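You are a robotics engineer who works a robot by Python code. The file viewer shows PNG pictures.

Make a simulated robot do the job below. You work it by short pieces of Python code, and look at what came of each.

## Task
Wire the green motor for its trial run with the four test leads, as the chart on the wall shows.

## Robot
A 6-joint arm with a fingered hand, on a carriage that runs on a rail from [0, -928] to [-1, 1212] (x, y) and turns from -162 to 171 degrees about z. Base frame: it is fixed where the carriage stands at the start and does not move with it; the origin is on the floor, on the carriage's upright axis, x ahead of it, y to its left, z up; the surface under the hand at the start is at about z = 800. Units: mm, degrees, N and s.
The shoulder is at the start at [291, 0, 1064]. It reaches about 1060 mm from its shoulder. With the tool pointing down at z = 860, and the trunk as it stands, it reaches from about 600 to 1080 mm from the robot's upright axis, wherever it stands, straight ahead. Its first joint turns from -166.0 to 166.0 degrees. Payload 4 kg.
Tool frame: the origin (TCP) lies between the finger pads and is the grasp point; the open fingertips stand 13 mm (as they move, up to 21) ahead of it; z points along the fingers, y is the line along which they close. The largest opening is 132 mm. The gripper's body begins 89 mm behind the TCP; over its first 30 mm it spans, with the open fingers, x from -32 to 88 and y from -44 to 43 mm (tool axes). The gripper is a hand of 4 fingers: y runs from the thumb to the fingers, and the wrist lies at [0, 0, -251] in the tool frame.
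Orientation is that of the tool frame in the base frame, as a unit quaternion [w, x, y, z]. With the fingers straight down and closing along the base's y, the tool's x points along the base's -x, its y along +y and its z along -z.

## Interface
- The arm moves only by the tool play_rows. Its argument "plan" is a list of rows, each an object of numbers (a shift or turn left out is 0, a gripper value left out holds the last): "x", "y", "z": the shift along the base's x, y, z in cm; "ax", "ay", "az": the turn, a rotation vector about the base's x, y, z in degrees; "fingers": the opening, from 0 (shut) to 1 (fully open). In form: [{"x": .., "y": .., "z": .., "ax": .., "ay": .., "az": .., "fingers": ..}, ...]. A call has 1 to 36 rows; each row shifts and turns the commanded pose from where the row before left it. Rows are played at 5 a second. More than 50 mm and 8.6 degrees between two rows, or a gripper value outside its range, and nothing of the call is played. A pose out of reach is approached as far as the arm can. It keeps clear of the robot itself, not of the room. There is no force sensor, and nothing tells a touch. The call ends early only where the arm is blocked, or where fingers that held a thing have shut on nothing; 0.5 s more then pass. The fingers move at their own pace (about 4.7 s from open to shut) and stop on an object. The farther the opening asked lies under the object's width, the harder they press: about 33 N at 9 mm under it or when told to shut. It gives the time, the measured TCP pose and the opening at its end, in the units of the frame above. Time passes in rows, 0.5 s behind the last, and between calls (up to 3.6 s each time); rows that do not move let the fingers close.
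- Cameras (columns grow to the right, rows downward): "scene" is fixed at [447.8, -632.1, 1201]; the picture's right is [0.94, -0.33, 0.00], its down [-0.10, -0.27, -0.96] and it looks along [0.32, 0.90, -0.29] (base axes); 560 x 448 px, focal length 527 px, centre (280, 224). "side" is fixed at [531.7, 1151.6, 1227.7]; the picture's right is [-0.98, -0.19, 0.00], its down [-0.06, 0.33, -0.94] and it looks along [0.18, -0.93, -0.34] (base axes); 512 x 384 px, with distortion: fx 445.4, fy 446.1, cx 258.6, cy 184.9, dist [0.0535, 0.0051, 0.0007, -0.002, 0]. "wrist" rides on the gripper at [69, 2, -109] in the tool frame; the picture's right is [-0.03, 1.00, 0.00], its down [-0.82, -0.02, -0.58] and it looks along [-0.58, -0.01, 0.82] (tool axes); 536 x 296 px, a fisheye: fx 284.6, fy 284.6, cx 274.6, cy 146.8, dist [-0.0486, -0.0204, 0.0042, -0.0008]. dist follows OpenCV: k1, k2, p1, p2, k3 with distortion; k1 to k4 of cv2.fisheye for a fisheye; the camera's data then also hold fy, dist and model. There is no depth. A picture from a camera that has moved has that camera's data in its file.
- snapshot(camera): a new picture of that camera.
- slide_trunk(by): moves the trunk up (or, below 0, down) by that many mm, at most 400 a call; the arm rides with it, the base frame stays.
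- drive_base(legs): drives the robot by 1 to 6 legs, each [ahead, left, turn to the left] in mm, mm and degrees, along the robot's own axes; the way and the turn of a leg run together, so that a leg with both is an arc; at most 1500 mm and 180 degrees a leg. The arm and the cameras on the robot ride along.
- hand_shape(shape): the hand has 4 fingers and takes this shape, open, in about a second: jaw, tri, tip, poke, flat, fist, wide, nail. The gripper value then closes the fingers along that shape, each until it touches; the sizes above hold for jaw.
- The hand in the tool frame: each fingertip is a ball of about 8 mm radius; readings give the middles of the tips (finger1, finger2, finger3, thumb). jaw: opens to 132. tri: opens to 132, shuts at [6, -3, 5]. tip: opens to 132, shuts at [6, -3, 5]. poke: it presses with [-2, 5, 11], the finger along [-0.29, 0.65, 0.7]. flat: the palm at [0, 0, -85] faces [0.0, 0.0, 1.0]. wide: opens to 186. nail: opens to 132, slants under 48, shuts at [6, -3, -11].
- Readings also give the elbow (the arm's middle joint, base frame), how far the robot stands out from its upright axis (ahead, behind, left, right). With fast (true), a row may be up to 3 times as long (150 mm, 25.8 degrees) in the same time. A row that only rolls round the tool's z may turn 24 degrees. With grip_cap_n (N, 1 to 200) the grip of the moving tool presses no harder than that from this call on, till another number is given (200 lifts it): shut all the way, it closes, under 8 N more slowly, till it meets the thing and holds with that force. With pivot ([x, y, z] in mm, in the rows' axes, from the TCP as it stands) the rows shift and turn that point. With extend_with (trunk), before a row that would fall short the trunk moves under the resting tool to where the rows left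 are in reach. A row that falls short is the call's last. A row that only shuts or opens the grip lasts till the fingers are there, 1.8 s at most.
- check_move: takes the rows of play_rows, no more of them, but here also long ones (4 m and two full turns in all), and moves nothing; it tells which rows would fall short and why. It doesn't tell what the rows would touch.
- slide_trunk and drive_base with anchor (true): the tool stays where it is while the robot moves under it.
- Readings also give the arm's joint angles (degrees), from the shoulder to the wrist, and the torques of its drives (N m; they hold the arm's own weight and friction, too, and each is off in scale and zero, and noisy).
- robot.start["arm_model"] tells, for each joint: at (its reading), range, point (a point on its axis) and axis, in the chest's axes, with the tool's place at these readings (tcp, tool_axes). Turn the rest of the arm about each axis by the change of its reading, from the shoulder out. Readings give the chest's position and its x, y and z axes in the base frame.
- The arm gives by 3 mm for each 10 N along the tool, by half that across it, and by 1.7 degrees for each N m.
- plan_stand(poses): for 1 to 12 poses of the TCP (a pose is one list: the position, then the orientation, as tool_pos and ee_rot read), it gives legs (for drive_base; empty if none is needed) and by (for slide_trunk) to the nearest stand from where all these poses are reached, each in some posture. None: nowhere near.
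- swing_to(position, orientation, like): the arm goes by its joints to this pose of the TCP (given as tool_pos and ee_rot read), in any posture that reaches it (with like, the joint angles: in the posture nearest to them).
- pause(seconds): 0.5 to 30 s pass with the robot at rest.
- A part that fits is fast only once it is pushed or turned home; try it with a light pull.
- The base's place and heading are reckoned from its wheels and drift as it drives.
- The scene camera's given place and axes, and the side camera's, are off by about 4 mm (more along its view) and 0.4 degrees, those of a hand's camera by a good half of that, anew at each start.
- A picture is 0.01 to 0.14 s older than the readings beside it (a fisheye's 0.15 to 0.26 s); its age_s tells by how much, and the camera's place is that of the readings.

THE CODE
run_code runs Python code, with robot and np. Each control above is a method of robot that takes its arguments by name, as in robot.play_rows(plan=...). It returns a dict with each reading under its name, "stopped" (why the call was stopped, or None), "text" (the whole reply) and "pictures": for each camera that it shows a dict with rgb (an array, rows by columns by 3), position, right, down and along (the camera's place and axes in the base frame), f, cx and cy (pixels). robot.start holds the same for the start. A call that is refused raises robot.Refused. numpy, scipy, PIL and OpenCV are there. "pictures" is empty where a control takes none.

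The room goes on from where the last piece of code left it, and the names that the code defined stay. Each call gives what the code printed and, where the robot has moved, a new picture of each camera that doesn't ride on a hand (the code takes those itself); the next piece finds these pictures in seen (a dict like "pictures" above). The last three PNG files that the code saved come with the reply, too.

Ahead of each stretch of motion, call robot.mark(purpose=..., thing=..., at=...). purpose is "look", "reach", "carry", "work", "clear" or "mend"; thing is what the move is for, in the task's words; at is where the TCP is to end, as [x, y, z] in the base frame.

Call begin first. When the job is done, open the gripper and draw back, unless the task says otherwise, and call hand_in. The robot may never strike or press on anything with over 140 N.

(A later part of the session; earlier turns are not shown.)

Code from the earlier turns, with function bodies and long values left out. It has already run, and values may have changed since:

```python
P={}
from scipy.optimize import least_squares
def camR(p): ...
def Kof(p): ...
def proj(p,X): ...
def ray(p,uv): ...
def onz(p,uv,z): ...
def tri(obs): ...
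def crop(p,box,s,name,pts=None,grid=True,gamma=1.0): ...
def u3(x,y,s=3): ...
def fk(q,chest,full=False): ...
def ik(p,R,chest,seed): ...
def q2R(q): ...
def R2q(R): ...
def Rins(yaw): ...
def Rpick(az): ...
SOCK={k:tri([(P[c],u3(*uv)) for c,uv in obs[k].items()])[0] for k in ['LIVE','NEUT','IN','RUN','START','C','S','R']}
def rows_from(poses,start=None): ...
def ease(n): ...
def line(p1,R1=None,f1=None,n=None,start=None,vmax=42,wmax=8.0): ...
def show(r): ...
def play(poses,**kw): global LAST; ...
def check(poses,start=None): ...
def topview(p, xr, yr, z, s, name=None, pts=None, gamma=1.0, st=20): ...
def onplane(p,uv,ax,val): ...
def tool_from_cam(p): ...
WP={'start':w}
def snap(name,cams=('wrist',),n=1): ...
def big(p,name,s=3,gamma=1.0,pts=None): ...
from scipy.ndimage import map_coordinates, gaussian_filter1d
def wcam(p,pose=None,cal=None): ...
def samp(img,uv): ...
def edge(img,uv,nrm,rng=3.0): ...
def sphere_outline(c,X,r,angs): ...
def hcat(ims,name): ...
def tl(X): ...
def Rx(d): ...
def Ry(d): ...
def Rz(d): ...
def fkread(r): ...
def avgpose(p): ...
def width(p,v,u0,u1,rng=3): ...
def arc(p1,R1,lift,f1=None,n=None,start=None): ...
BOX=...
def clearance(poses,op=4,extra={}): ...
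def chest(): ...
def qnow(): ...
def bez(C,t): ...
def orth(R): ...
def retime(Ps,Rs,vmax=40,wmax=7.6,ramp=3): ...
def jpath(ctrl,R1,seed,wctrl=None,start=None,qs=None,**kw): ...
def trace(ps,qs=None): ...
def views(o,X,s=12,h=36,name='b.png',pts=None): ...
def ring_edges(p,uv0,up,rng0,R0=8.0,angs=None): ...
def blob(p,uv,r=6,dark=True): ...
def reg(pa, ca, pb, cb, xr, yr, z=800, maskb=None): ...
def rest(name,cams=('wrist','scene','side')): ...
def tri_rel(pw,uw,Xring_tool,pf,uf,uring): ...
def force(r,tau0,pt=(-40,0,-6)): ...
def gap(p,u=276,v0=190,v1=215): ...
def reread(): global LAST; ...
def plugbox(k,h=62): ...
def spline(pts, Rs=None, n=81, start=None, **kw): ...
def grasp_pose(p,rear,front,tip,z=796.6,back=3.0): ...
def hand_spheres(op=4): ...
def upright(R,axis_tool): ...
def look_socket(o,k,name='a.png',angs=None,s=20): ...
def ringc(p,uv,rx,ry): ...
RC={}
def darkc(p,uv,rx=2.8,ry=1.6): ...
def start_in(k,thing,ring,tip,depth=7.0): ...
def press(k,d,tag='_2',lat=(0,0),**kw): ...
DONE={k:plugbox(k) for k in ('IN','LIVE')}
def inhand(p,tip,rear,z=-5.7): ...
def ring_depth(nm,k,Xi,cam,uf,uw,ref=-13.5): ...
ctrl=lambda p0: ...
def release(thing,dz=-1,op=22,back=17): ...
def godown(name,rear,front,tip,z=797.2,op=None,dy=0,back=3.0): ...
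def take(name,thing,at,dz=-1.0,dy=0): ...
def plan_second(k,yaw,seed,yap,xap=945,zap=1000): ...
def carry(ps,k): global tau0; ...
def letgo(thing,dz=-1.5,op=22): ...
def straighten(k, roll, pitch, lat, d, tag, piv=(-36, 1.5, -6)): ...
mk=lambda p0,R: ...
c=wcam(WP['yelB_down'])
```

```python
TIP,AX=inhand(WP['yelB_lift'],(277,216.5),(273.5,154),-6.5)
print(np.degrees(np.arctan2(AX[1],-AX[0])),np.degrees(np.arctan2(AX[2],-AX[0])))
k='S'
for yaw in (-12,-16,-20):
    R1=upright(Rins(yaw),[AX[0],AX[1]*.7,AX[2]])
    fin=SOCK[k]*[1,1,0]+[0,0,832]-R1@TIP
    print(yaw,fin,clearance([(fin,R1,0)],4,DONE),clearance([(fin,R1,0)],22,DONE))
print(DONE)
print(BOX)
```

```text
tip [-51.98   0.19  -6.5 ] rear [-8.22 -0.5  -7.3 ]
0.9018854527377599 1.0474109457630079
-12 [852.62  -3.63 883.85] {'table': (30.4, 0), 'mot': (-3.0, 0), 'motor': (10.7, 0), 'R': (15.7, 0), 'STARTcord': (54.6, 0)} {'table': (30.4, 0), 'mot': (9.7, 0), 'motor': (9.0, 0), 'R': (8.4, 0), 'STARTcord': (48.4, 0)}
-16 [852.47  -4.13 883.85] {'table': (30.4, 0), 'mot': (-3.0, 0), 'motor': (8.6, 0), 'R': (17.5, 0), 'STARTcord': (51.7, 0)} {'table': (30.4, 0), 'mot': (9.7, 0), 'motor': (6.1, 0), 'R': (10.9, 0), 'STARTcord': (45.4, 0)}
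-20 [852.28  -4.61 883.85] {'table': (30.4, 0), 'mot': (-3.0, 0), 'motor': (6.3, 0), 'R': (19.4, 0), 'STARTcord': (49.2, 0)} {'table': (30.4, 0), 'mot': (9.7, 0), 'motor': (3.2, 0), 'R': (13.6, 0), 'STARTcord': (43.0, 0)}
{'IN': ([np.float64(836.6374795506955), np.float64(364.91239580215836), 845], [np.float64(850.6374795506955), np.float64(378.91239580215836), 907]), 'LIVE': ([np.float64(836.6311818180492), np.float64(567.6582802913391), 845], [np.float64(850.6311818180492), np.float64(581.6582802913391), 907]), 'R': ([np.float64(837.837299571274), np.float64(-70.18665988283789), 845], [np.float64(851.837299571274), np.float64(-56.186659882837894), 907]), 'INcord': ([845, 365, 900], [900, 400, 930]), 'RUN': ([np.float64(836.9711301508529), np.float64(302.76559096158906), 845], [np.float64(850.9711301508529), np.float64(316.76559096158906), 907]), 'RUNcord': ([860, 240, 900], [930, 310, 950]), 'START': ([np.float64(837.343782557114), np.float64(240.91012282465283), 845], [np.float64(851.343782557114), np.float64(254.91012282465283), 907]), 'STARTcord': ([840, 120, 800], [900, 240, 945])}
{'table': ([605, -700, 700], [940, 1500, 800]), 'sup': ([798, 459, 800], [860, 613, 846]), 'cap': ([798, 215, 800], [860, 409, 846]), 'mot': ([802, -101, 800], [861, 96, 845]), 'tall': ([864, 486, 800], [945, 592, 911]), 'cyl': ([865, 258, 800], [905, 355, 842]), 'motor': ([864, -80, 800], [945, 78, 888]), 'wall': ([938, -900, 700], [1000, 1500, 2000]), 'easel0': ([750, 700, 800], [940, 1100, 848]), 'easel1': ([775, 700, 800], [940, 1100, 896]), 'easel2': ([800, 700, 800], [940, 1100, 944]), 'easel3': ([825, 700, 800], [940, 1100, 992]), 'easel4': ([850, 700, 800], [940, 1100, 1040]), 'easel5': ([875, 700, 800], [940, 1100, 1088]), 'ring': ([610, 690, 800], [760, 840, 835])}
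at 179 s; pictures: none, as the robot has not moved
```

```python
k='S'
R1=upright(Rins(-14),[AX[0],AX[1]*.5,AX[2]])
pre=SOCK[k]*[1,1,0]+[1.5,0,854]-R1@TIP; print(pre)
D2={a:b for a,b in DONE.items() if a!='STARTcord'}
for ctrl,w in [([[745,-25,895],[865,-40,975],pre+[12,0,55],pre],[[0.3,.12,.3],[.7,.8,.9]]),
               ([[760,-25,895],[865,-40,975],pre+[12,0,55],pre],[[0.5,.1,.3],[1,.7,.9]])]:
    ps=jpath(ctrl,R1,[-15,55,138,35,-100,95],wctrl=w); print(len(ps),clearance(ps,4,D2)); 
    trace(ps)
    r=check(ps); print(r['text'][:200] if isinstance(r,dict) else r)
```

```text
[854.09  -3.72 905.85]
q [  2.23  28.58 132.44  -0.    18.97  29.83] -> [-10.12  53.26 138.84  24.5  -99.99  95.45] 0.0
qmin [-10.12  18.79 132.44  -0.   -99.99  29.83] qmax [  3.09  53.26 143.24  24.5   18.97  95.45]
19 {'table': (25.8, 0), 'mot': (10.9, 18), 'motor': (8.2, 18), 'R': (14.3, 16)}
[691. -16. 827.] [  2.  28. 133.   0.  19.  30.] 0.0 z [ 0.01  0.   -1.  ] x [0.54 0.84 0.01]
[698. -17. 835.] [  3.  27. 133.   1.  17.  32.] 0.0 z [ 0.05  0.   -1.  ] x [0.58 0.81 0.03]
[710. -19. 848.] [  3.  25. 134.   2.  14.  35.] 0.0 z [ 0.13  0.   -0.99] x [0.64 0.77 0.08]
[724. -21. 862.] [  3.  23. 135.   3.  10.  39.] 0.0 z [ 0.21 -0.   -0.98] x [0.69 0.71 0.15]
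[739. -22. 876.] [  3.  21. 136.   4.   5.  42.] 0.0 z [ 0.3  -0.01 -0.95] x [0.73 0.65 0.22]
[753. -24. 888.] [  3.  20. 137.   1.  -0.  50.] 0.0 z [ 0.39 -0.02 -0.92] x [0.75 0.59 0.3 ]
[767. -25. 899.] [   3.   19.  138.  367.   -6. -310.] 0.0 z [ 0.47 -0.03 -0.88] x [0.76 0.52 0.39]
[781. -25. 910.] [   2.   19.  139.  368.  -12. -306.] 0.0 z [ 0.55 -0.05 -0.83] x [0.75 0.45 0.47]
[794. -25. 919.] [   1.   19.  140.  369.  -19. -303.] 0.0 z [ 0.63 -0.07 -0.78] x [0.73 0.39 0.56]
[807. -25. 928.] [   1.   20.  141.  370.  -26. -298.] 0.0 z [ 0.7  -0.09 -0.71] x [0.7  0.32 0.64]
[819. -24. 935.] [  -0.   21.  142.  372.  -34. -294.] 0.0 z [ 0.76 -0.11 -0.64] x [0.65 0.25 0.72]
[830. -22. 941.] [  -2.   23.  143.  373.  -42. -290.] 0.0 z [ 0.81 -0.13 -0.57] x [0.58 0.19 0.79]
[840. -20. 945.] [  -3.   26.  143.  375.  -51. -285.] 0.0 z [ 0.86 -0.15 -0.48] x [0.5  0.13 0.85]
[848. -17. 946.] [  -4.   30.  143.  376.  -60. -281.] 0.0 z [ 0.9  -0.17 -0.39] x [0.41 0.08 0.91]
[854. -14. 944.] [  -6.   34.  143.  378.  -70. -276.] 0.0 z [ 0.94 -0.19 -0.3 ] x [0.31 0.03 0.95]
[858.  -9. 937.] [  -8.   40.  142.  380.  -81. -271.] 0.0 z [ 0.96 -0.21 -0.19] x [ 0.19 -0.    0.98]
[858.  -6. 925.] [  -9.   47.  141.  382.  -91. -267.] 0.0 z [ 0.97 -0.23 -0.1 ] x [ 0.1  -0.02  1.  ]
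[855.  -4. 912.] [ -10.   51.  139.  384.  -98. -265.] 0.0 z [ 0.97 -0.24 -0.04] x [ 0.03 -0.02  1.  ]
[854.  -4. 906.] [ -10.   53.  139.  384. -100. -265.] 0.0 z [ 0.97 -0.24 -0.02] x [ 0.02 -0.01  1.  ]
every row is in reach
fingertips at the last pose, as now bent (base frame): [[843.0, -6.0, 923.0], [841.0, -10.0, 887.0], [847.0, 12.0, 887.0], [846.0, 9.0, 923.0]]
every row is in reach
fingertips at the last pose, as now bent (base frame): [[843.0, -6.0, 923.0], [841.0, -10.0, 887.0], [847.0, 12.0, 887.0], [846.0, 9.0, 923.0]]
q [  2.23  28.58 132.44  -0.    18.97  29.83] -> [-10.12  53.26 138.84  24.5  -99.99  95.45] 0.0
qmin [-10.15  19.12 132.44  -0.   -99.99  29.83] qmax [  3.29  53.26 141.98  24.5   18.97  95.45]
20 {'table': (25.4, 0), 'mot': (10.9, 19), 'motor': (8.2, 19), 'R': (15.9, 17)}
[692. -16. 827.] [  2.  28. 132.   0.  19.  30.] 0.0 z [ 0.01  0.   -1.  ] x [0.54 0.84 0.01]
[699. -17. 834.] [  3.  27. 133.   1.  18.  32.] 0.0 z [ 0.05  0.   -1.  ] x [0.58 0.81 0.03]
[711. -18. 846.] [  3.  25. 133.   3.  15.  35.] 0.0 z [ 0.11  0.01 -0.99] x [0.64 0.76 0.08]
[726. -20. 859.] [  3.  24. 134.   4.  12.  38.] 0.0 z [ 0.19  0.01 -0.98] x [0.7  0.7  0.14]
[740. -22. 872.] [  3.  22. 134.   6.   8.  41.] 0.0 z [ 0.26  0.   -0.96] x [0.74 0.64 0.2 ]
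[754. -23. 884.] [  3.  21. 135.   8.   4.  45.] 0.0 z [ 0.34 -0.01 -0.94] x [0.78 0.57 0.28]
[768. -24. 895.] [  3.  20. 136.   9.  -1.  49.] 0.0 z [ 0.42 -0.02 -0.91] x [0.79 0.5  0.35]
[781. -25. 905.] [  2.  19. 137.  11.  -6.  52.] 0.0 z [ 0.49 -0.04 -0.87] x [0.8  0.43 0.43]
[794. -25. 915.] [  2.  19. 138.  12. -12.  56.] 0.0 z [ 0.56 -0.06 -0.82] x [0.78 0.35 0.51]
[806. -25. 924.] [  1.  19. 139.  14. -18.  60.] 0.0 z [ 0.63 -0.08 -0.77] x [0.76 0.28 0.59]
[817. -24. 932.] [ -0.  20. 140.  15. -25.  64.] 0.0 z [ 0.69 -0.11 -0.71] x [0.72 0.22 0.66]
[828. -23. 938.] [ -2.  21. 140.  17. -32.  68.] 0.0 z [ 0.75 -0.13 -0.65] x [0.66 0.15 0.74]
[837. -21. 943.] [ -3.  23. 141.  18. -40.  72.] 0.0 z [ 0.8  -0.16 -0.57] x [0.59 0.09 0.8 ]
[846. -19. 946.] [ -5.  26. 142.  20. -49.  77.] 0.0 z [ 0.85 -0.19 -0.49] x [0.51 0.04 0.86]
[852. -16. 946.] [ -6.  30. 142.  21. -59.  81.] 0.0 z [ 0.89 -0.21 -0.4 ] x [0.41 0.   0.91]
[857. -12. 942.] [ -8.  35. 142.  23. -69.  86.] 0.0 z [ 0.92 -0.23 -0.3 ] x [ 0.3  -0.02  0.95]
[858.  -8. 934.] [ -9.  41. 141.  24. -81.  90.] 0.0 z [ 0.95 -0.25 -0.19] x [ 0.19 -0.03  0.98]
[857.  -5. 921.] [-10.  47. 140.  24. -91.  93.] 0.0 z [ 0.96 -0.25 -0.1 ] x [ 0.09 -0.03  1.  ]
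[855.  -4. 910.] [-10.  52. 139.  24. -98.  95.] 0.0 z [ 0.97 -0.24 -0.04] x [ 0.03 -0.02  1.  ]
[854.  -4. 906.] [ -10.   53.  139.   24. -100.   95.] 0.0 z [ 0.97 -0.24 -0.02] x [ 0.02 -0.01  1.  ]
every row is in reach
fingertips at the last pose, as now bent (base frame): [[843.0, -6.0, 923.0], [841.0, -10.0, 887.0], [847.0, 12.0, 887.0], [847.0, 9.0, 923.0]]
every row is in reach
fingertips at the last pose, as now bent (base frame): [[843.0, -6.0, 923.0], [841.0, -10.0, 887.0], [847.0, 12.0, 887.0], [847.0, 9.0, 923.0]]
at 179 s; pictures: scene, side
```

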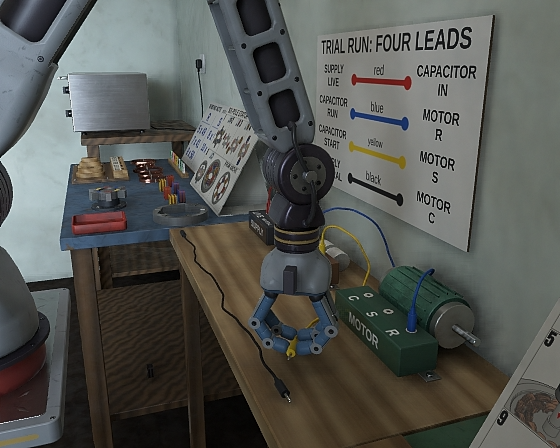

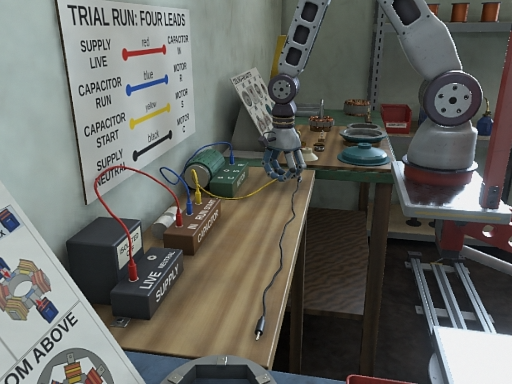

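```python
D2['Rcord']=([840,-70,900],[890,-55,928])
ctrl,w=[[760,-5,895],[865,10,975],pre+[12,4,55],pre],[[0.4,.1,.3],[.9,.7,.9]]
ps=jpath(ctrl,R1,[-15,55,138,35,-100,95],wctrl=w); cl=clearance(ps,4,D2); print(len(ps),cl)
r=check(ps)
if 'every row is in reach' in r['text'] and min(v[0] for kk,v in cl.items() if kk!='Rcord')>5:
    Xi,Xh=carry(ps,'S'); print(Xi,Xh)
```

```text
q [  2.23  28.58 132.44  -0.    18.97  29.83] -> [-10.12  53.26 138.84  24.5  -99.99  95.45] 0.0
qmin [-10.13  19.06 132.44  -0.   -99.99  29.83] qmax [  2.23  53.26 142.19  24.5   18.97  95.45]
20 {'table': (25.7, 0), 'mot': (10.9, 19), 'motor': (8.2, 19), 'R': (16.9, 19), 'Rcord': (15.7, 18)}
every row is in reach
fingertips at the last pose, as now bent (base frame): [[843.0, -6.0, 923.0], [841.0, -10.0, 887.0], [846.0, 12.0, 887.0], [846.0, 9.0, 923.0]]
t 183.4 stop None pos [853.9, -2.8, 904.4] err [-0.19  0.92 -1.45] rot err [0.16 0.05 0.1 ] open 1.7
  q [-10.3, 53.1, 0.0, 139.0, 24.7, -99.8, 95.6] tau [-0.79, -23.31, -0.14, -0.51, 0.07, -1.24, 0.21] chest [291.3, 0.2, 1065.0]
  tips [[17.6, 5.0, -10.3], [-18.7, 9.6, -12.1], [-18.6, -10.3, -12.9], [18.2, -9.1, -11.0]]
cam-derived tcp [852.32  -3.26 905.73] err [-1.76  0.46 -0.12] [ 0.11  0.09 -0.01]
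ring by size [-63.06  -2.14  -5.88] by height [-61.01  -2.08  -7.51] [273.36 227.95] 0.04
[-63.06  -2.14  -5.88] [-61.01  -2.08  -7.51]
at 184 s; pictures: scene, side, a.png, b.png
```

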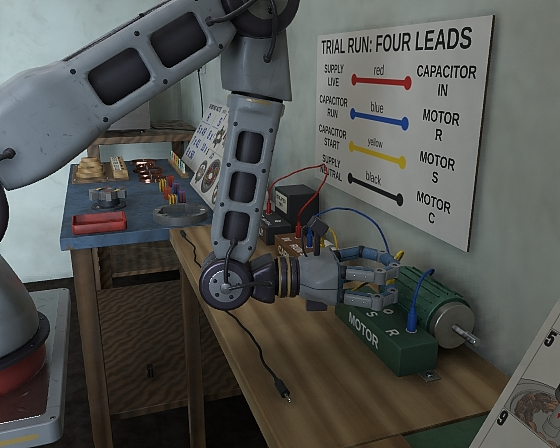

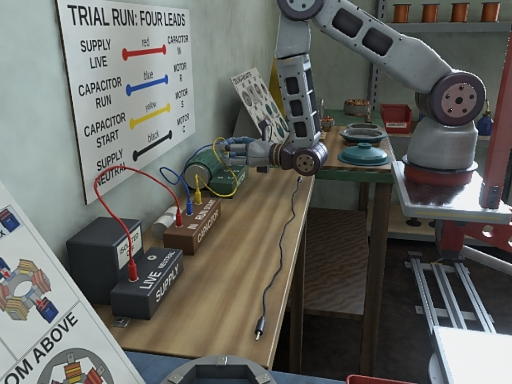

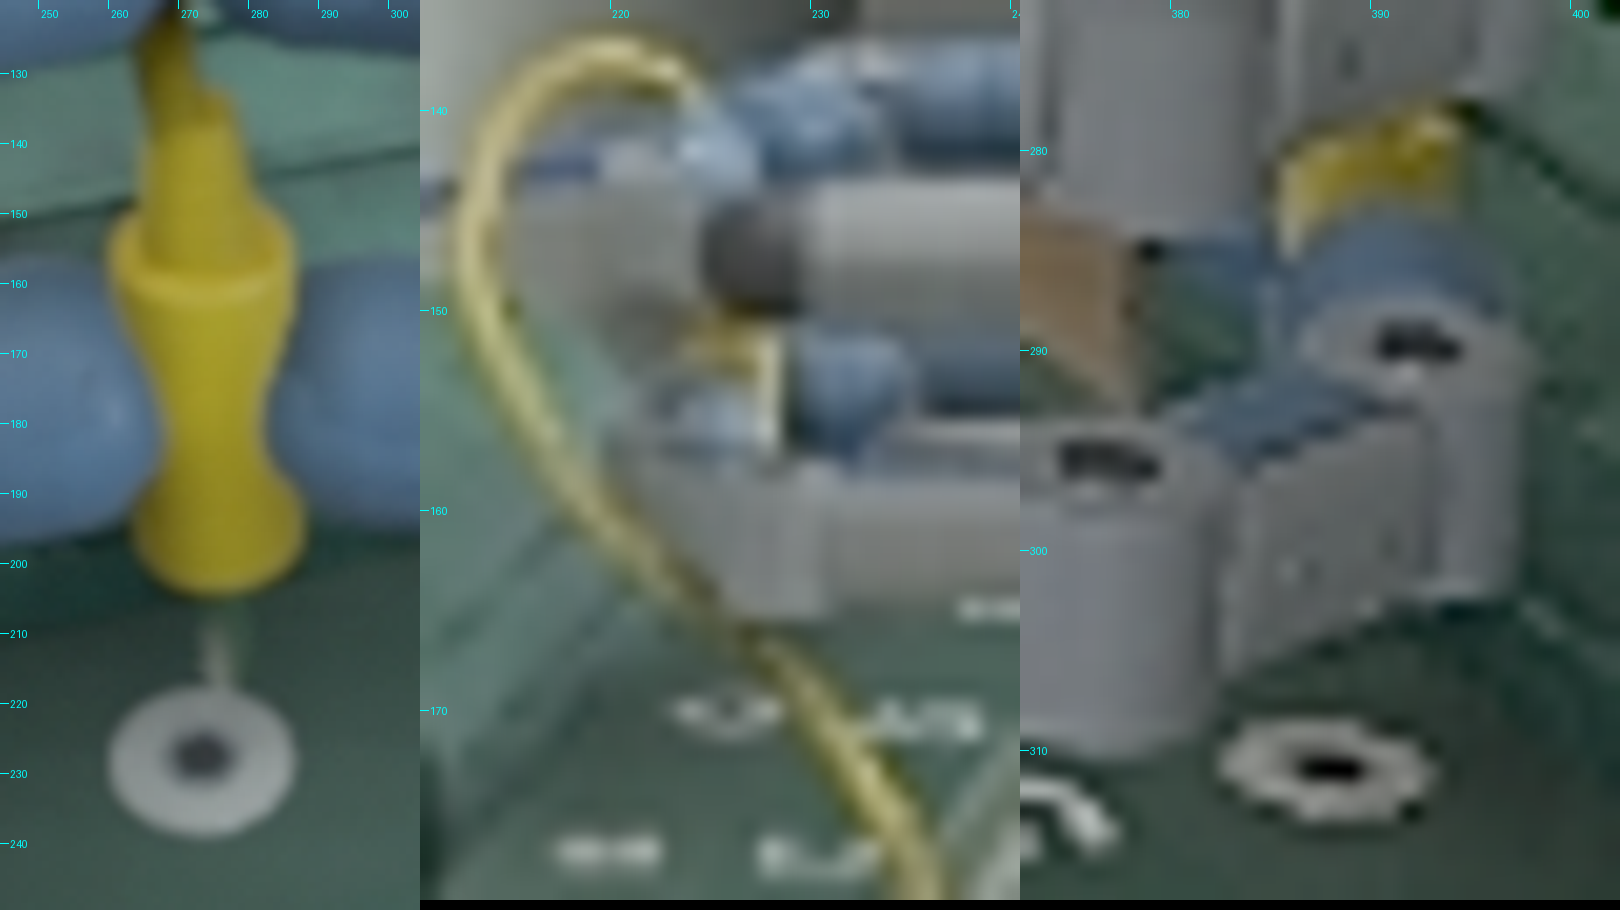

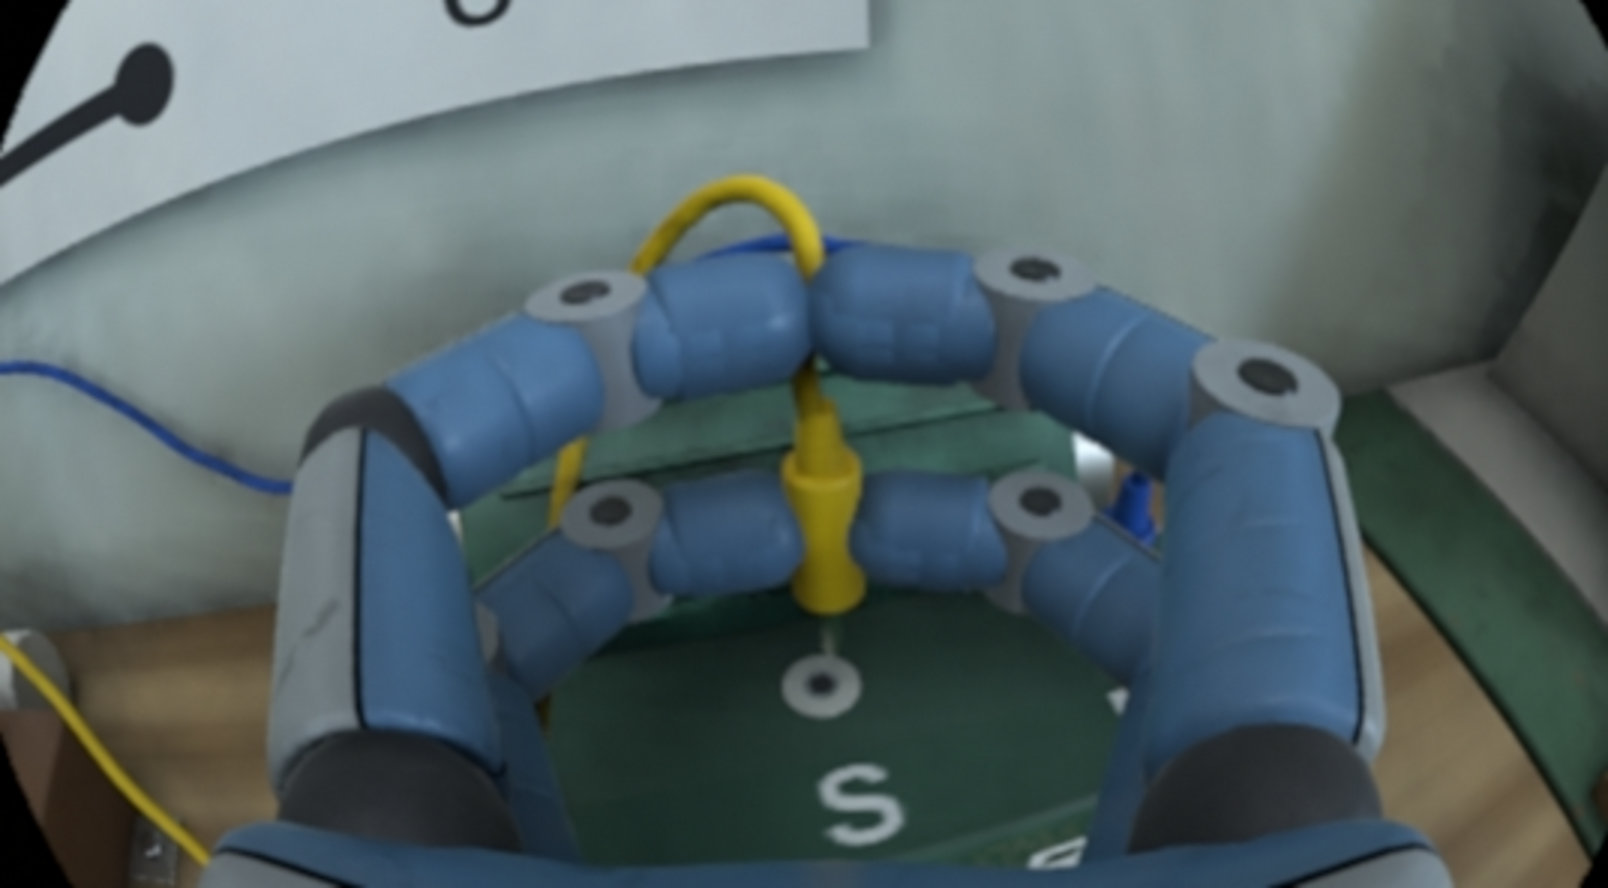

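```python
Xs=ring_depth('S_pre','S',Xi,'scene',(392.4,289.8),(1040,500))
p=WP['S_pre']; 
for z in (-5.7,-7,-8,-9): print(z,onplane(wcam(p),(276.7,218.5),2,z))
print(tri_rel(p,(273.3,154.7),Xs,P['scene'],(390.3,280.6),RC['scene','S']))
hcat([crop(WP[n],(250,120,300,245),8,None,gamma=.7) for n in ('S_pre','R_pre','START_pre','RUN_pre')],'a.png')
hcat([crop(WP['S_pre_side'],(180,120,270,220),8,None,gamma=.7),crop(WP['S_pre_scene'],(320,230,430,330),8,None,gamma=.7)],'b.png')
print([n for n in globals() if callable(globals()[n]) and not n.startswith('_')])
```

```text
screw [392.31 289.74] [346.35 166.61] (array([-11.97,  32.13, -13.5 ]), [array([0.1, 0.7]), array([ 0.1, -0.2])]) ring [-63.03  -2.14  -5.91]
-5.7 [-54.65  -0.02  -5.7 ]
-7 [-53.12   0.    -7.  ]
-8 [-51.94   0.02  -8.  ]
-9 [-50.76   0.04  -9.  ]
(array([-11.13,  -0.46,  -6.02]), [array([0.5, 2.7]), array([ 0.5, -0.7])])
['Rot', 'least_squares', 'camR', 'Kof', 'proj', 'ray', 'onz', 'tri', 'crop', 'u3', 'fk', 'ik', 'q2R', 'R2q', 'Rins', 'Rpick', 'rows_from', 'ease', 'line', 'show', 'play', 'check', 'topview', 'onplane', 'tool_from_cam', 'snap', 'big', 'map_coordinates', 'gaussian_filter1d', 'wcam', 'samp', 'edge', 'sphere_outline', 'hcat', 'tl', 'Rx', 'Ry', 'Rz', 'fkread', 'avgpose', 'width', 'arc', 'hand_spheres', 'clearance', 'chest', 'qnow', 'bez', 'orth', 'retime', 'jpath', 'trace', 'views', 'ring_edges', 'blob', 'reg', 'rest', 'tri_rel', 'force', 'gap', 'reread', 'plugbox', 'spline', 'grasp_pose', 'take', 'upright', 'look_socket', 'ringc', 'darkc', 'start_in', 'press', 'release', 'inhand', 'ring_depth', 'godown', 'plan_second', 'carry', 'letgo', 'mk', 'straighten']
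at 184 s; pictures: a.png, b.png
```

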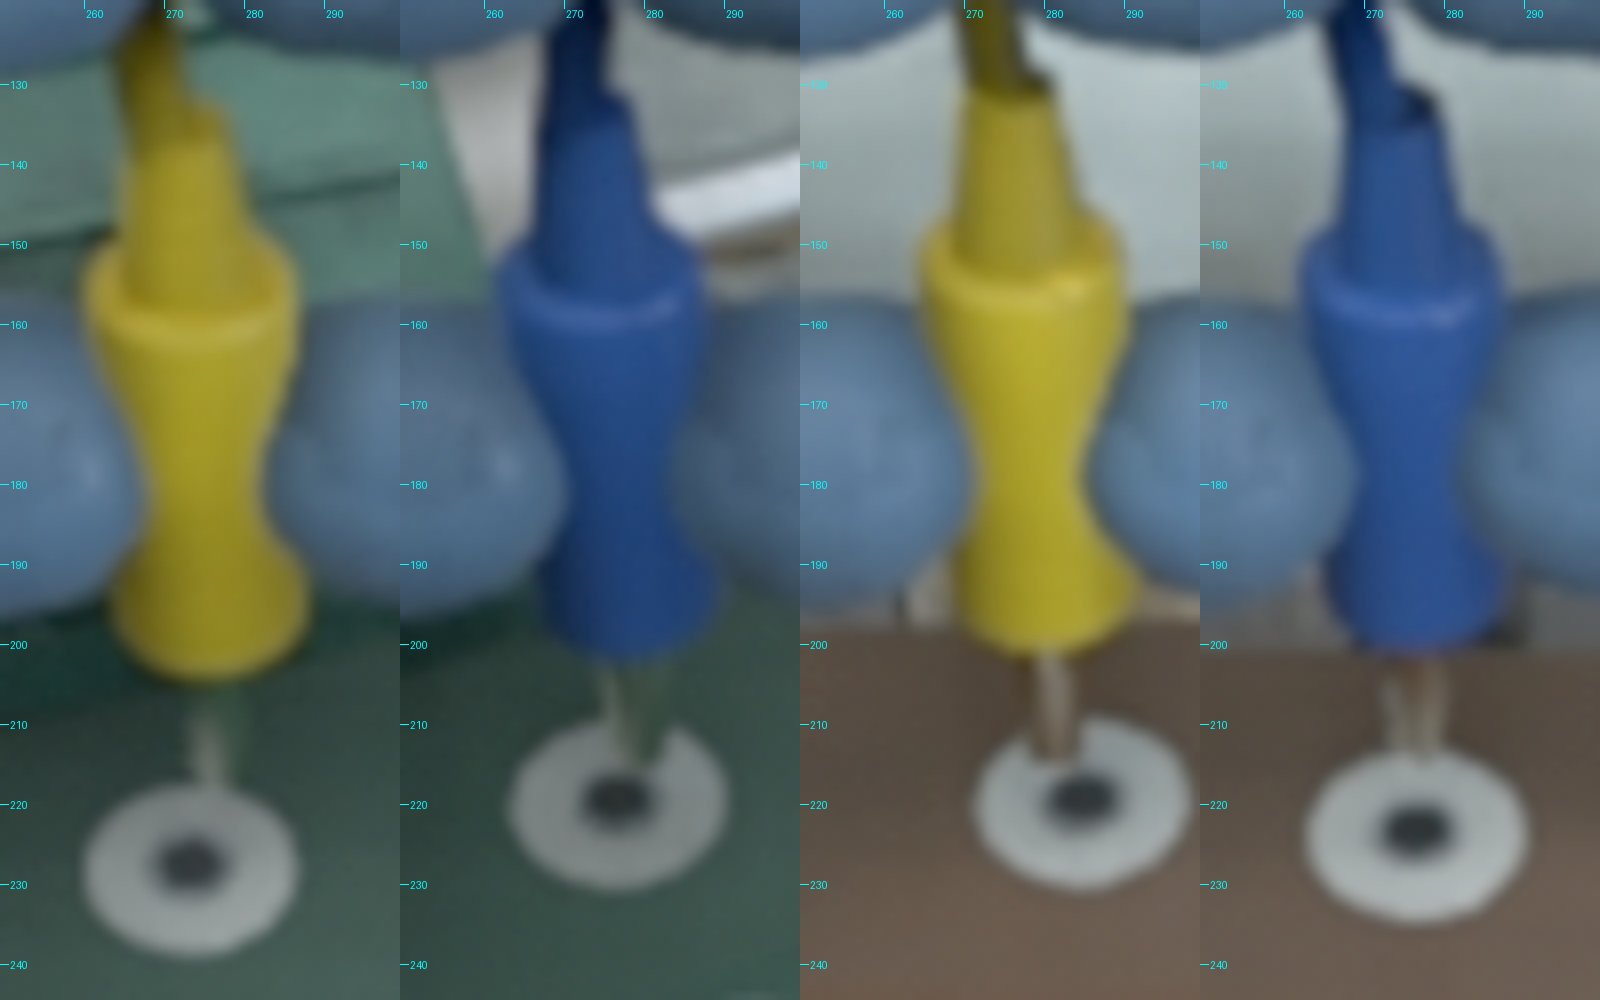

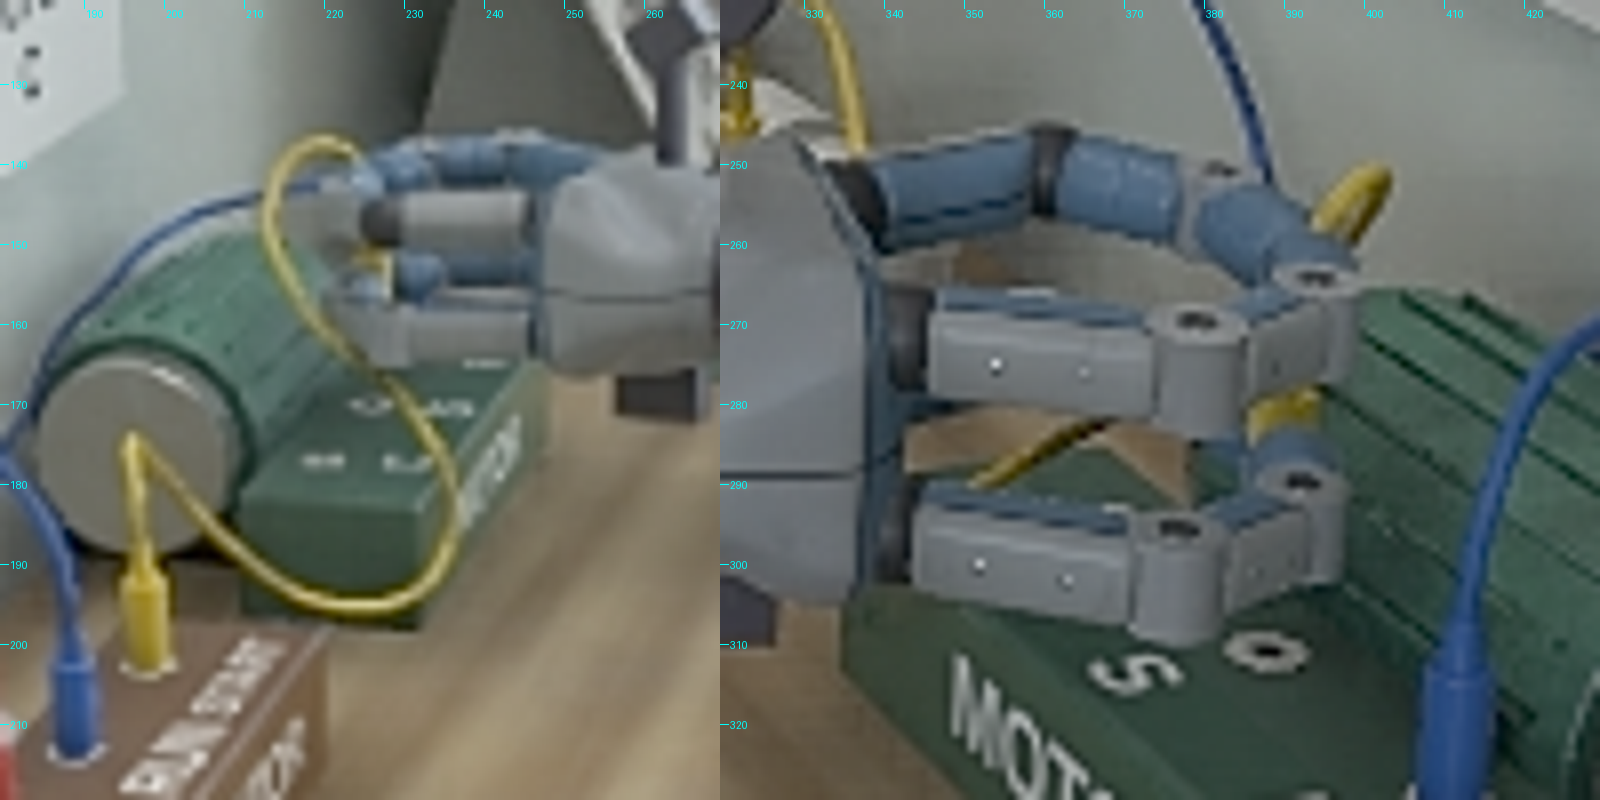

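```python
def ywidth(p,v,u0=252,u1=298):
    us=np.arange(u0,u1,.1); pr=samp(p['rgb'],np.c_[us,np.full(len(us),v)])
    y=(pr[:,0]+pr[:,1])/2-pr[:,2]; g=gaussian_filter1d(y,8,order=1)
    a=us[np.argmax(g)];b=us[np.argmin(g)]; return round(a,2),round(b,2),round(b-a,2)
for n in WP:
    if ('yel' in n or n.startswith('START') or n.startswith('S_')) and not n.endswith(('side','scene')):
        print(n,[ywidth(WP[n],v) for v in (153,155,191,193,195)])
```

```text
yelA_pre [(np.float64(278.7), np.float64(273.6), np.float64(-5.1)), (np.float64(278.9), np.float64(271.8), np.float64(-7.1)), (np.float64(293.2), np.float64(288.2), np.float64(-5.0)), (np.float64(292.7), np.float64(287.9), np.float64(-4.8)), (np.float64(292.4), np.float64(287.7), np.float64(-4.7))]
yelA_down [(np.float64(261.4), np.float64(281.8), np.float64(20.4)), (np.float64(261.7), np.float64(287.7), np.float64(26.0)), (np.float64(265.1), np.float64(287.5), np.float64(22.4)), (np.float64(265.3), np.float64(287.3), np.float64(22.0)), (np.float64(265.6), np.float64(286.6), np.float64(21.0))]
yelA_grip [(np.float64(265.4), np.float64(291.5), np.float64(26.1)), (np.float64(265.1), np.float64(291.6), np.float64(26.5)), (np.float64(271.0), np.float64(293.5), np.float64(22.5)), (np.float64(271.2), np.float64(292.9), np.float64(21.7)), (np.float64(271.8), np.float64(292.2), np.float64(20.4))]
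yelA_lift [(np.float64(265.2), np.float64(290.2), np.float64(25.0)), (np.float64(265.4), np.float64(290.3), np.float64(24.9)), (np.float64(264.2), np.float64(292.3), np.float64(28.1)), (np.float64(270.9), np.float64(291.7), np.float64(20.8)), (np.float64(271.4), np.float64(291.0), np.float64(19.6))]
START_pre [(np.float64(264.7), np.float64(289.6), np.float64(24.9)), (np.float64(265.0), np.float64(289.9), np.float64(24.9)), (np.float64(268.8), np.float64(291.1), np.float64(22.3)), (np.float64(269.3), np.float64(291.5), np.float64(22.2)), (np.float64(269.8), np.float64(290.4), np.float64(20.6))]
START_1 [(np.float64(265.0), np.float64(290.1), np.float64(25.1)), (np.float64(265.4), np.float64(290.1), np.float64(24.7)), (np.float64(268.0), np.float64(291.2), np.float64(23.2)), (np.float64(269.0), np.float64(291.6), np.float64(22.6)), (np.float64(269.9), np.float64(290.7), np.float64(20.8))]
START_2 [(np.float64(264.5), np.float64(289.9), np.float64(25.4)), (np.float64(264.7), np.float64(290.1), np.float64(25.4)), (np.float64(268.7), np.float64(289.7), np.float64(21.0)), (np.float64(270.2), np.float64(288.7), np.float64(18.5)), (np.float64(272.3), np.float64(286.4), np.float64(14.1))]
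START_3 [(np.float64(265.0), np.float64(290.3), np.float64(25.3)), (np.float64(264.8), np.float64(290.3), np.float64(25.5)), (np.float64(268.6), np.float64(289.3), np.float64(20.7)), (np.float64(270.4), np.float64(288.2), np.float64(17.8)), (np.float64(271.8), np.float64(285.2), np.float64(13.4))]
START_4 [(np.float64(264.9), np.float64(290.0), np.float64(25.1)), (np.float64(264.9), np.float64(290.1), np.float64(25.2)), (np.float64(268.9), np.float64(289.0), np.float64(20.1)), (np.float64(270.5), np.float64(288.1), np.float64(17.6)), (np.float64(272.7), np.float64(284.8), np.float64(12.1))]
yelB_pre [(np.float64(280.3), np.float64(276.2), np.float64(-4.1)), (np.float64(280.5), np.float64(275.7), np.float64(-4.8)), (np.float64(269.0), np.float64(262.2), np.float64(-6.8)), (np.float64(270.0), np.float64(263.5), np.float64(-6.5)), (np.float64(271.8), np.float64(265.7), np.float64(-6.1))]
yelB_down [(np.float64(260.9), np.float64(286.2), np.float64(25.3)), (np.float64(260.5), np.float64(286.1), np.float64(25.6)), (np.float64(263.3), np.float64(285.7), np.float64(22.4)), (np.float64(263.7), np.float64(285.6), np.float64(21.9)), (np.float64(264.3), np.float64(285.0), np.float64(20.7))]
yelB_grip [(np.float64(261.0), np.float64(286.6), np.float64(25.6)), (np.float64(260.4), np.float64(286.9), np.float64(26.5)), (np.float64(263.8), np.float64(287.2), np.float64(23.4)), (np.float64(264.1), np.float64(287.1), np.float64(23.0)), (np.float64(264.4), np.float64(286.8), np.float64(22.4))]
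yelB_lift [(np.float64(261.7), np.float64(285.7), np.float64(24.0)), (np.float64(260.8), np.float64(286.1), np.float64(25.3)), (np.float64(262.9), np.float64(286.8), np.float64(23.9)), (np.float64(263.3), np.float64(286.7), np.float64(23.4)), (np.float64(263.7), np.float64(286.6), np.float64(22.9))]
S_pre [(np.float64(260.9), np.float64(285.8), np.float64(24.9)), (np.float64(260.4), np.float64(286.2), np.float64(25.8)), (np.float64(264.0), np.float64(287.2), np.float64(23.2)), (np.float64(263.6), np.float64(287.5), np.float64(23.9)), (np.float64(263.8), np.float64(287.6), np.float64(23.8))]
at 184 s; pictures: none, as the robot has not moved
```

```python
for n,u in [('yelB_down',274.5),('yelB_grip',275.5),('yelB_lift',275),('S_pre',275.5),('yelA_down',276),('START_pre',280),('R_pre',277.5)]:
    print(n,gap(WP[n],u-1.5,126,170),gap(WP[n],u+.3,192,222))
hcat([crop(WP[n],(255,122,295,225),10,None,gamma=.8) for n in ('yelB_down','yelB_grip','yelB_lift','S_pre')],'a.png')
print(WP['S_pre'].keys())
```

```text
yelB_down [(136.1, 13.8), (155.9, 26.3), (159.5, 31.6)] [(199.2, 16.1), (203.5, 19.5), (209.4, 5.6), (214.0, 68.6)]
yelB_grip [(131.3, 7.7), (137.7, 23.8), (158.0, 12.3), (161.7, 20.8)] [(201.9, 29.7), (207.4, 14.7), (216.6, 69.0)]
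yelB_lift [(131.3, 4.8), (136.7, 6.5), (141.5, 4.1), (158.0, 11.5), (161.5, 21.1)] [(202.1, 28.6), (210.5, 9.9), (216.7, 76.0), (220.6, 34.2)]
S_pre [(126.9, 8.0), (132.4, 13.3), (137.7, 14.5), (159.3, 11.1), (163.4, 8.4)] [(203.9, 33.9), (209.7, 7.6), (218.1, 18.8)]
yelA_down [(135.1, 15.2), (155.4, 11.3), (158.0, 16.7), (160.8, 4.1)] [(200.1, 17.0), (214.4, 13.9)]
START_pre [(128.0, 39.0), (132.4, 26.8), (155.2, 18.7), (158.7, 9.3)] [(200.7, 27.8), (214.8, 28.9), (217.7, 18.0), (221.0, 13.9)]
R_pre [(127.3, 4.5), (131.1, 20.2), (135.4, 9.4), (157.9, 12.4), (161.0, 9.9)] [(201.9, 12.1), (209.2, 5.6), (213.2, 5.8), (216.8, 23.5), (221.0, 14.2)]
dict_keys(['position', 'right', 'down', 'along', 'f', 'cx', 'cy', 'fy', 'dist', 'model', 'age_s', 'rgb', 'cmd', 'read'])
at 184 s; pictures: a.png
```

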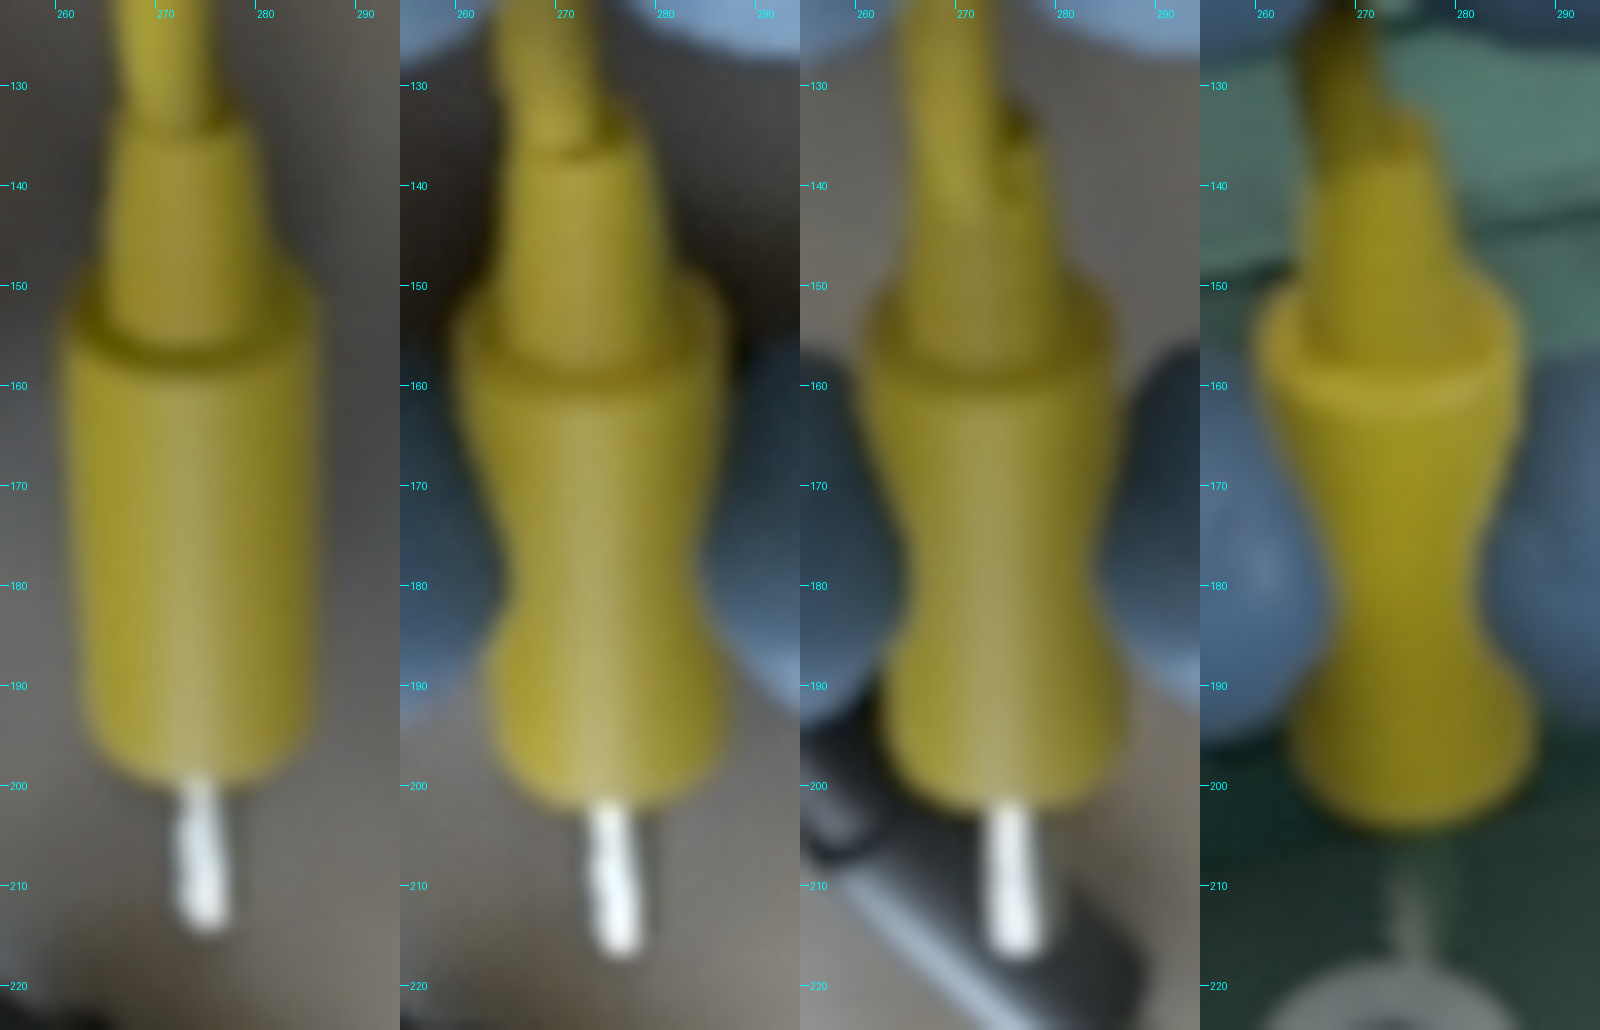

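```python
c=wcam(WP['yelB_down']); rr=np.array([2.7,5.5,5.5,1.5]); vd=[136.1,159.3,200.2,214.0]
S_=np.array([onplane(c,(274,v),2,-8.6-r)[0] for v,r in zip(vd,rr)]); S_=S_[1]-S_; print(S_)
def plugfit(p,vs,zmid):
    c=wcam(p)
    def pts(x,r):
        a=np.array([-np.cos(x[1]),0,np.sin(x[1])]); n=np.array([-np.sin(x[1]),0,-np.cos(x[1])])
        return np.array([x[0],0,zmid])+(S_-10)[:,None]*a+r[:,None]*n
    f=lambda x:np.array([proj(c,X)[1] for X in pts(x,rr)])-vs
    s=least_squares(f,[-18,0]); A=pts(s.x,rr*0)
    w=[proj(c,X+[0,5.8,0])[0]-proj(c,X-[0,5.8,0])[0] for X in A[1:3]]
    return 'pitch %.1f'%np.degrees(s.x[1]),'rear',A[1][[0,2]],'tip',A[3][[0,2]],'res',s.fun,'w',np.array(w)
for n,vs in [('yelB_down',vd),('yelB_grip',[137.7,161.5,202.6,216.6]),('S_pre',[137.7,161.8,203.9,218.3]),('START_pre',[132.4,157.3,200.7,214.8]),('R_pre',[135.4,159.8,201.9,216])]:
    for z in (-6,-8.6,-10,-12): print(n,z,*plugfit(WP[n],np.array(vs),z))
```

```text
[-9.92  0.   24.97 39.73]
yelB_down -6 pitch -1.6 rear [-8.23 -5.72] tip [-47.94  -6.82] res [ 0.28 -0.22 -0.26  0.17] w [25.58 22.88]
yelB_down -8.6 pitch -0.0 rear [-5.98 -8.59] tip [-45.71  -8.62] res [ 0.01 -0.   -0.    0.  ] w [26.32 23.38]
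yelB_down -10 pitch 0.8 rear [ -4.77 -10.14] tip [-44.49  -9.6 ] res [-0.14  0.12  0.13 -0.09] w [26.74 23.67]
yelB_down -12 pitch 1.9 rear [ -3.05 -12.34] tip [-42.75 -11.  ] res [-0.36  0.3   0.33 -0.23] w [27.35 24.08]
yelB_grip -6 pitch -3.1 rear [-9.64 -5.45] tip [-49.31  -7.62] res [ 0.61 -0.54 -0.37  0.26] w [25.37 22.78]
yelB_grip -8.6 pitch -1.5 rear [-7.34 -8.33] tip [-47.06  -9.4 ] res [ 0.33 -0.33 -0.11  0.09] w [26.11 23.28]
yelB_grip -10 pitch -0.7 rear [-6.11 -9.88] tip [-45.83 -10.36] res [ 0.17 -0.21  0.03 -0.  ] w [26.52 23.56]
yelB_grip -12 pitch 0.5 rear [ -4.36 -12.09] tip [-44.08 -11.74] res [-0.05 -0.03  0.23 -0.14] w [27.14 23.98]
S_pre -6 pitch -4.9 rear [-10.2   -5.14] tip [-49.77  -8.56] res [ 0.75 -0.62 -0.55  0.36] w [25.26 22.78]
S_pre -8.6 pitch -3.3 rear [-7.88 -8.03] tip [-47.54 -10.3 ] res [ 0.45 -0.4  -0.28  0.19] w [25.99 23.28]
S_pre -10 pitch -2.4 rear [-6.63 -9.58] tip [-46.32 -11.24] res [ 0.29 -0.28 -0.13  0.1 ] w [26.41 23.56]
S_pre -12 pitch -1.1 rear [ -4.86 -11.8 ] tip [-44.58 -12.59] res [ 0.06 -0.1   0.09 -0.05] w [27.02 23.97]
START_pre -6 pitch -4.8 rear [-7.58 -5.17] tip [-47.17  -8.48] res [ 1.05 -0.75 -1.03  0.63] w [25.56 23.05]
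START_pre -8.6 pitch -3.1 rear [-5.33 -8.06] tip [-45.  -10.2] res [ 0.73 -0.54 -0.74  0.47] w [26.31 23.56]
START_pre -10 pitch -2.2 rear [-4.13 -9.62] tip [-43.82 -11.14] res [ 0.56 -0.41 -0.58  0.37] w [26.73 23.84]
START_pre -12 pitch -0.9 rear [ -2.41 -11.84] tip [-42.13 -12.48] res [ 0.32 -0.23 -0.36  0.23] w [27.35 24.26]
R_pre -6 pitch -4.0 rear [-8.81 -5.3 ] tip [-48.44  -8.07] res [ 0.85 -0.7  -0.65  0.42] w [25.44 22.9 ]
R_pre -8.6 pitch -2.4 rear [-6.53 -8.19] tip [-46.22  -9.82] res [ 0.55 -0.48 -0.37  0.26] w [26.18 23.4 ]
R_pre -10 pitch -1.5 rear [-5.31 -9.74] tip [-45.02 -10.77] res [ 0.39 -0.36 -0.23  0.16] w [26.6  23.68]
R_pre -12 pitch -0.3 rear [ -3.57 -11.95] tip [-43.29 -12.14] res [ 0.16 -0.18 -0.01  0.02] w [27.21 24.1 ]
at 184 s; pictures: none, as the robot has not moved
```

```python
print([n for n in WP if not n.endswith(('side','scene'))])
ims=[]
for n,k in [('R_pre','R'),('R_1','R'),('S_pre','S')]:
    u,v=np.round(RC['scene',k]).astype(int); ims.append(crop(WP[n+'_scene'],(u-12,v-45,u+16,v+6),20,None,gamma=.65))
hcat(ims,'a.png')
ims=[]
for n,k in [('R_pre','R'),('R_1','R'),('S_pre','S')]:
    u,v=np.round(RC['side',k]).astype(int); ims.append(crop(WP[n+'_side'],(u-10,v-30,u+10,v+5),28,None,gamma=.65))
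hcat(ims,'b.png')
hcat([crop(WP[n],(255,122,300,235),8,None,gamma=.7) for n in ('R_pre','R_1','START_pre','START_1','S_pre')],'c.png')
for k in ('R','RUN','START','IN','LIVE'):
    if k+'_pre' in WP and k+'_1' in WP:
        a,b=WP[k+'_pre']['cmd'],WP[k+'_1']['cmd']; print(k,a[1].T@(b[0]-a[0]),a[1][2])
```

```text
['start', 'redB_pre', 'redB_down', 'redB_grip', 'redB_lift', 'redB_laid', 'redB_nail', 'redB_down2', 'redB_grip2', 'redB_lift2', 'redB_firm', 'IN_pre', 'IN_near', 'IN_1', 'IN_2', 'IN_3', 'IN_4', 'IN_5', 'IN_6', 'IN_7', 'IN_8', 'redA_pre', 'redA_rake', 'redA_pre2', 'redA_down', 'redA_grip', 'redA_lift', 'LIVE_apex', 'LIVE_pre', 'LIVE_1', 'LIVE_2', 'LIVE_3', 'LIVE_4', 'bluB_pre', 'bluB_pre2', 'bluB_down', 'bluB_grip', 'bluB_lift', 'R_pre', 'R_1', 'R_2', 'R_3', 'R_out', 'bluA_pre', 'bluA_down', 'bluA_grip', 'bluA_lift', 'RUN_pre', 'RUN_1', 'RUN_2', 'RUN_3', 'yelA_pre', 'yelA_down', 'yelA_grip', 'yelA_lift', 'START_pre', 'START_1', 'START_2', 'START_3', 'START_4', 'yelB_pre', 'yelB_down', 'yelB_grip', 'yelB_lift', 'S_pre']
R [-15.06  -1.32   3.17] [ 1.   -0.03 -0.02]
RUN [-14.62   0.03  -0.66] [ 1.   -0.01 -0.02]
START [-16.08   2.27   3.68] [ 1.   -0.05 -0.02]
IN [-22.    1.2  -1.5] [ 1.  0. -0.]
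LIVE [-17.1    0.56   2.73] [ 1.   -0.03 -0.02]
at 184 s; pictures: a.png, b.png, c.png
```

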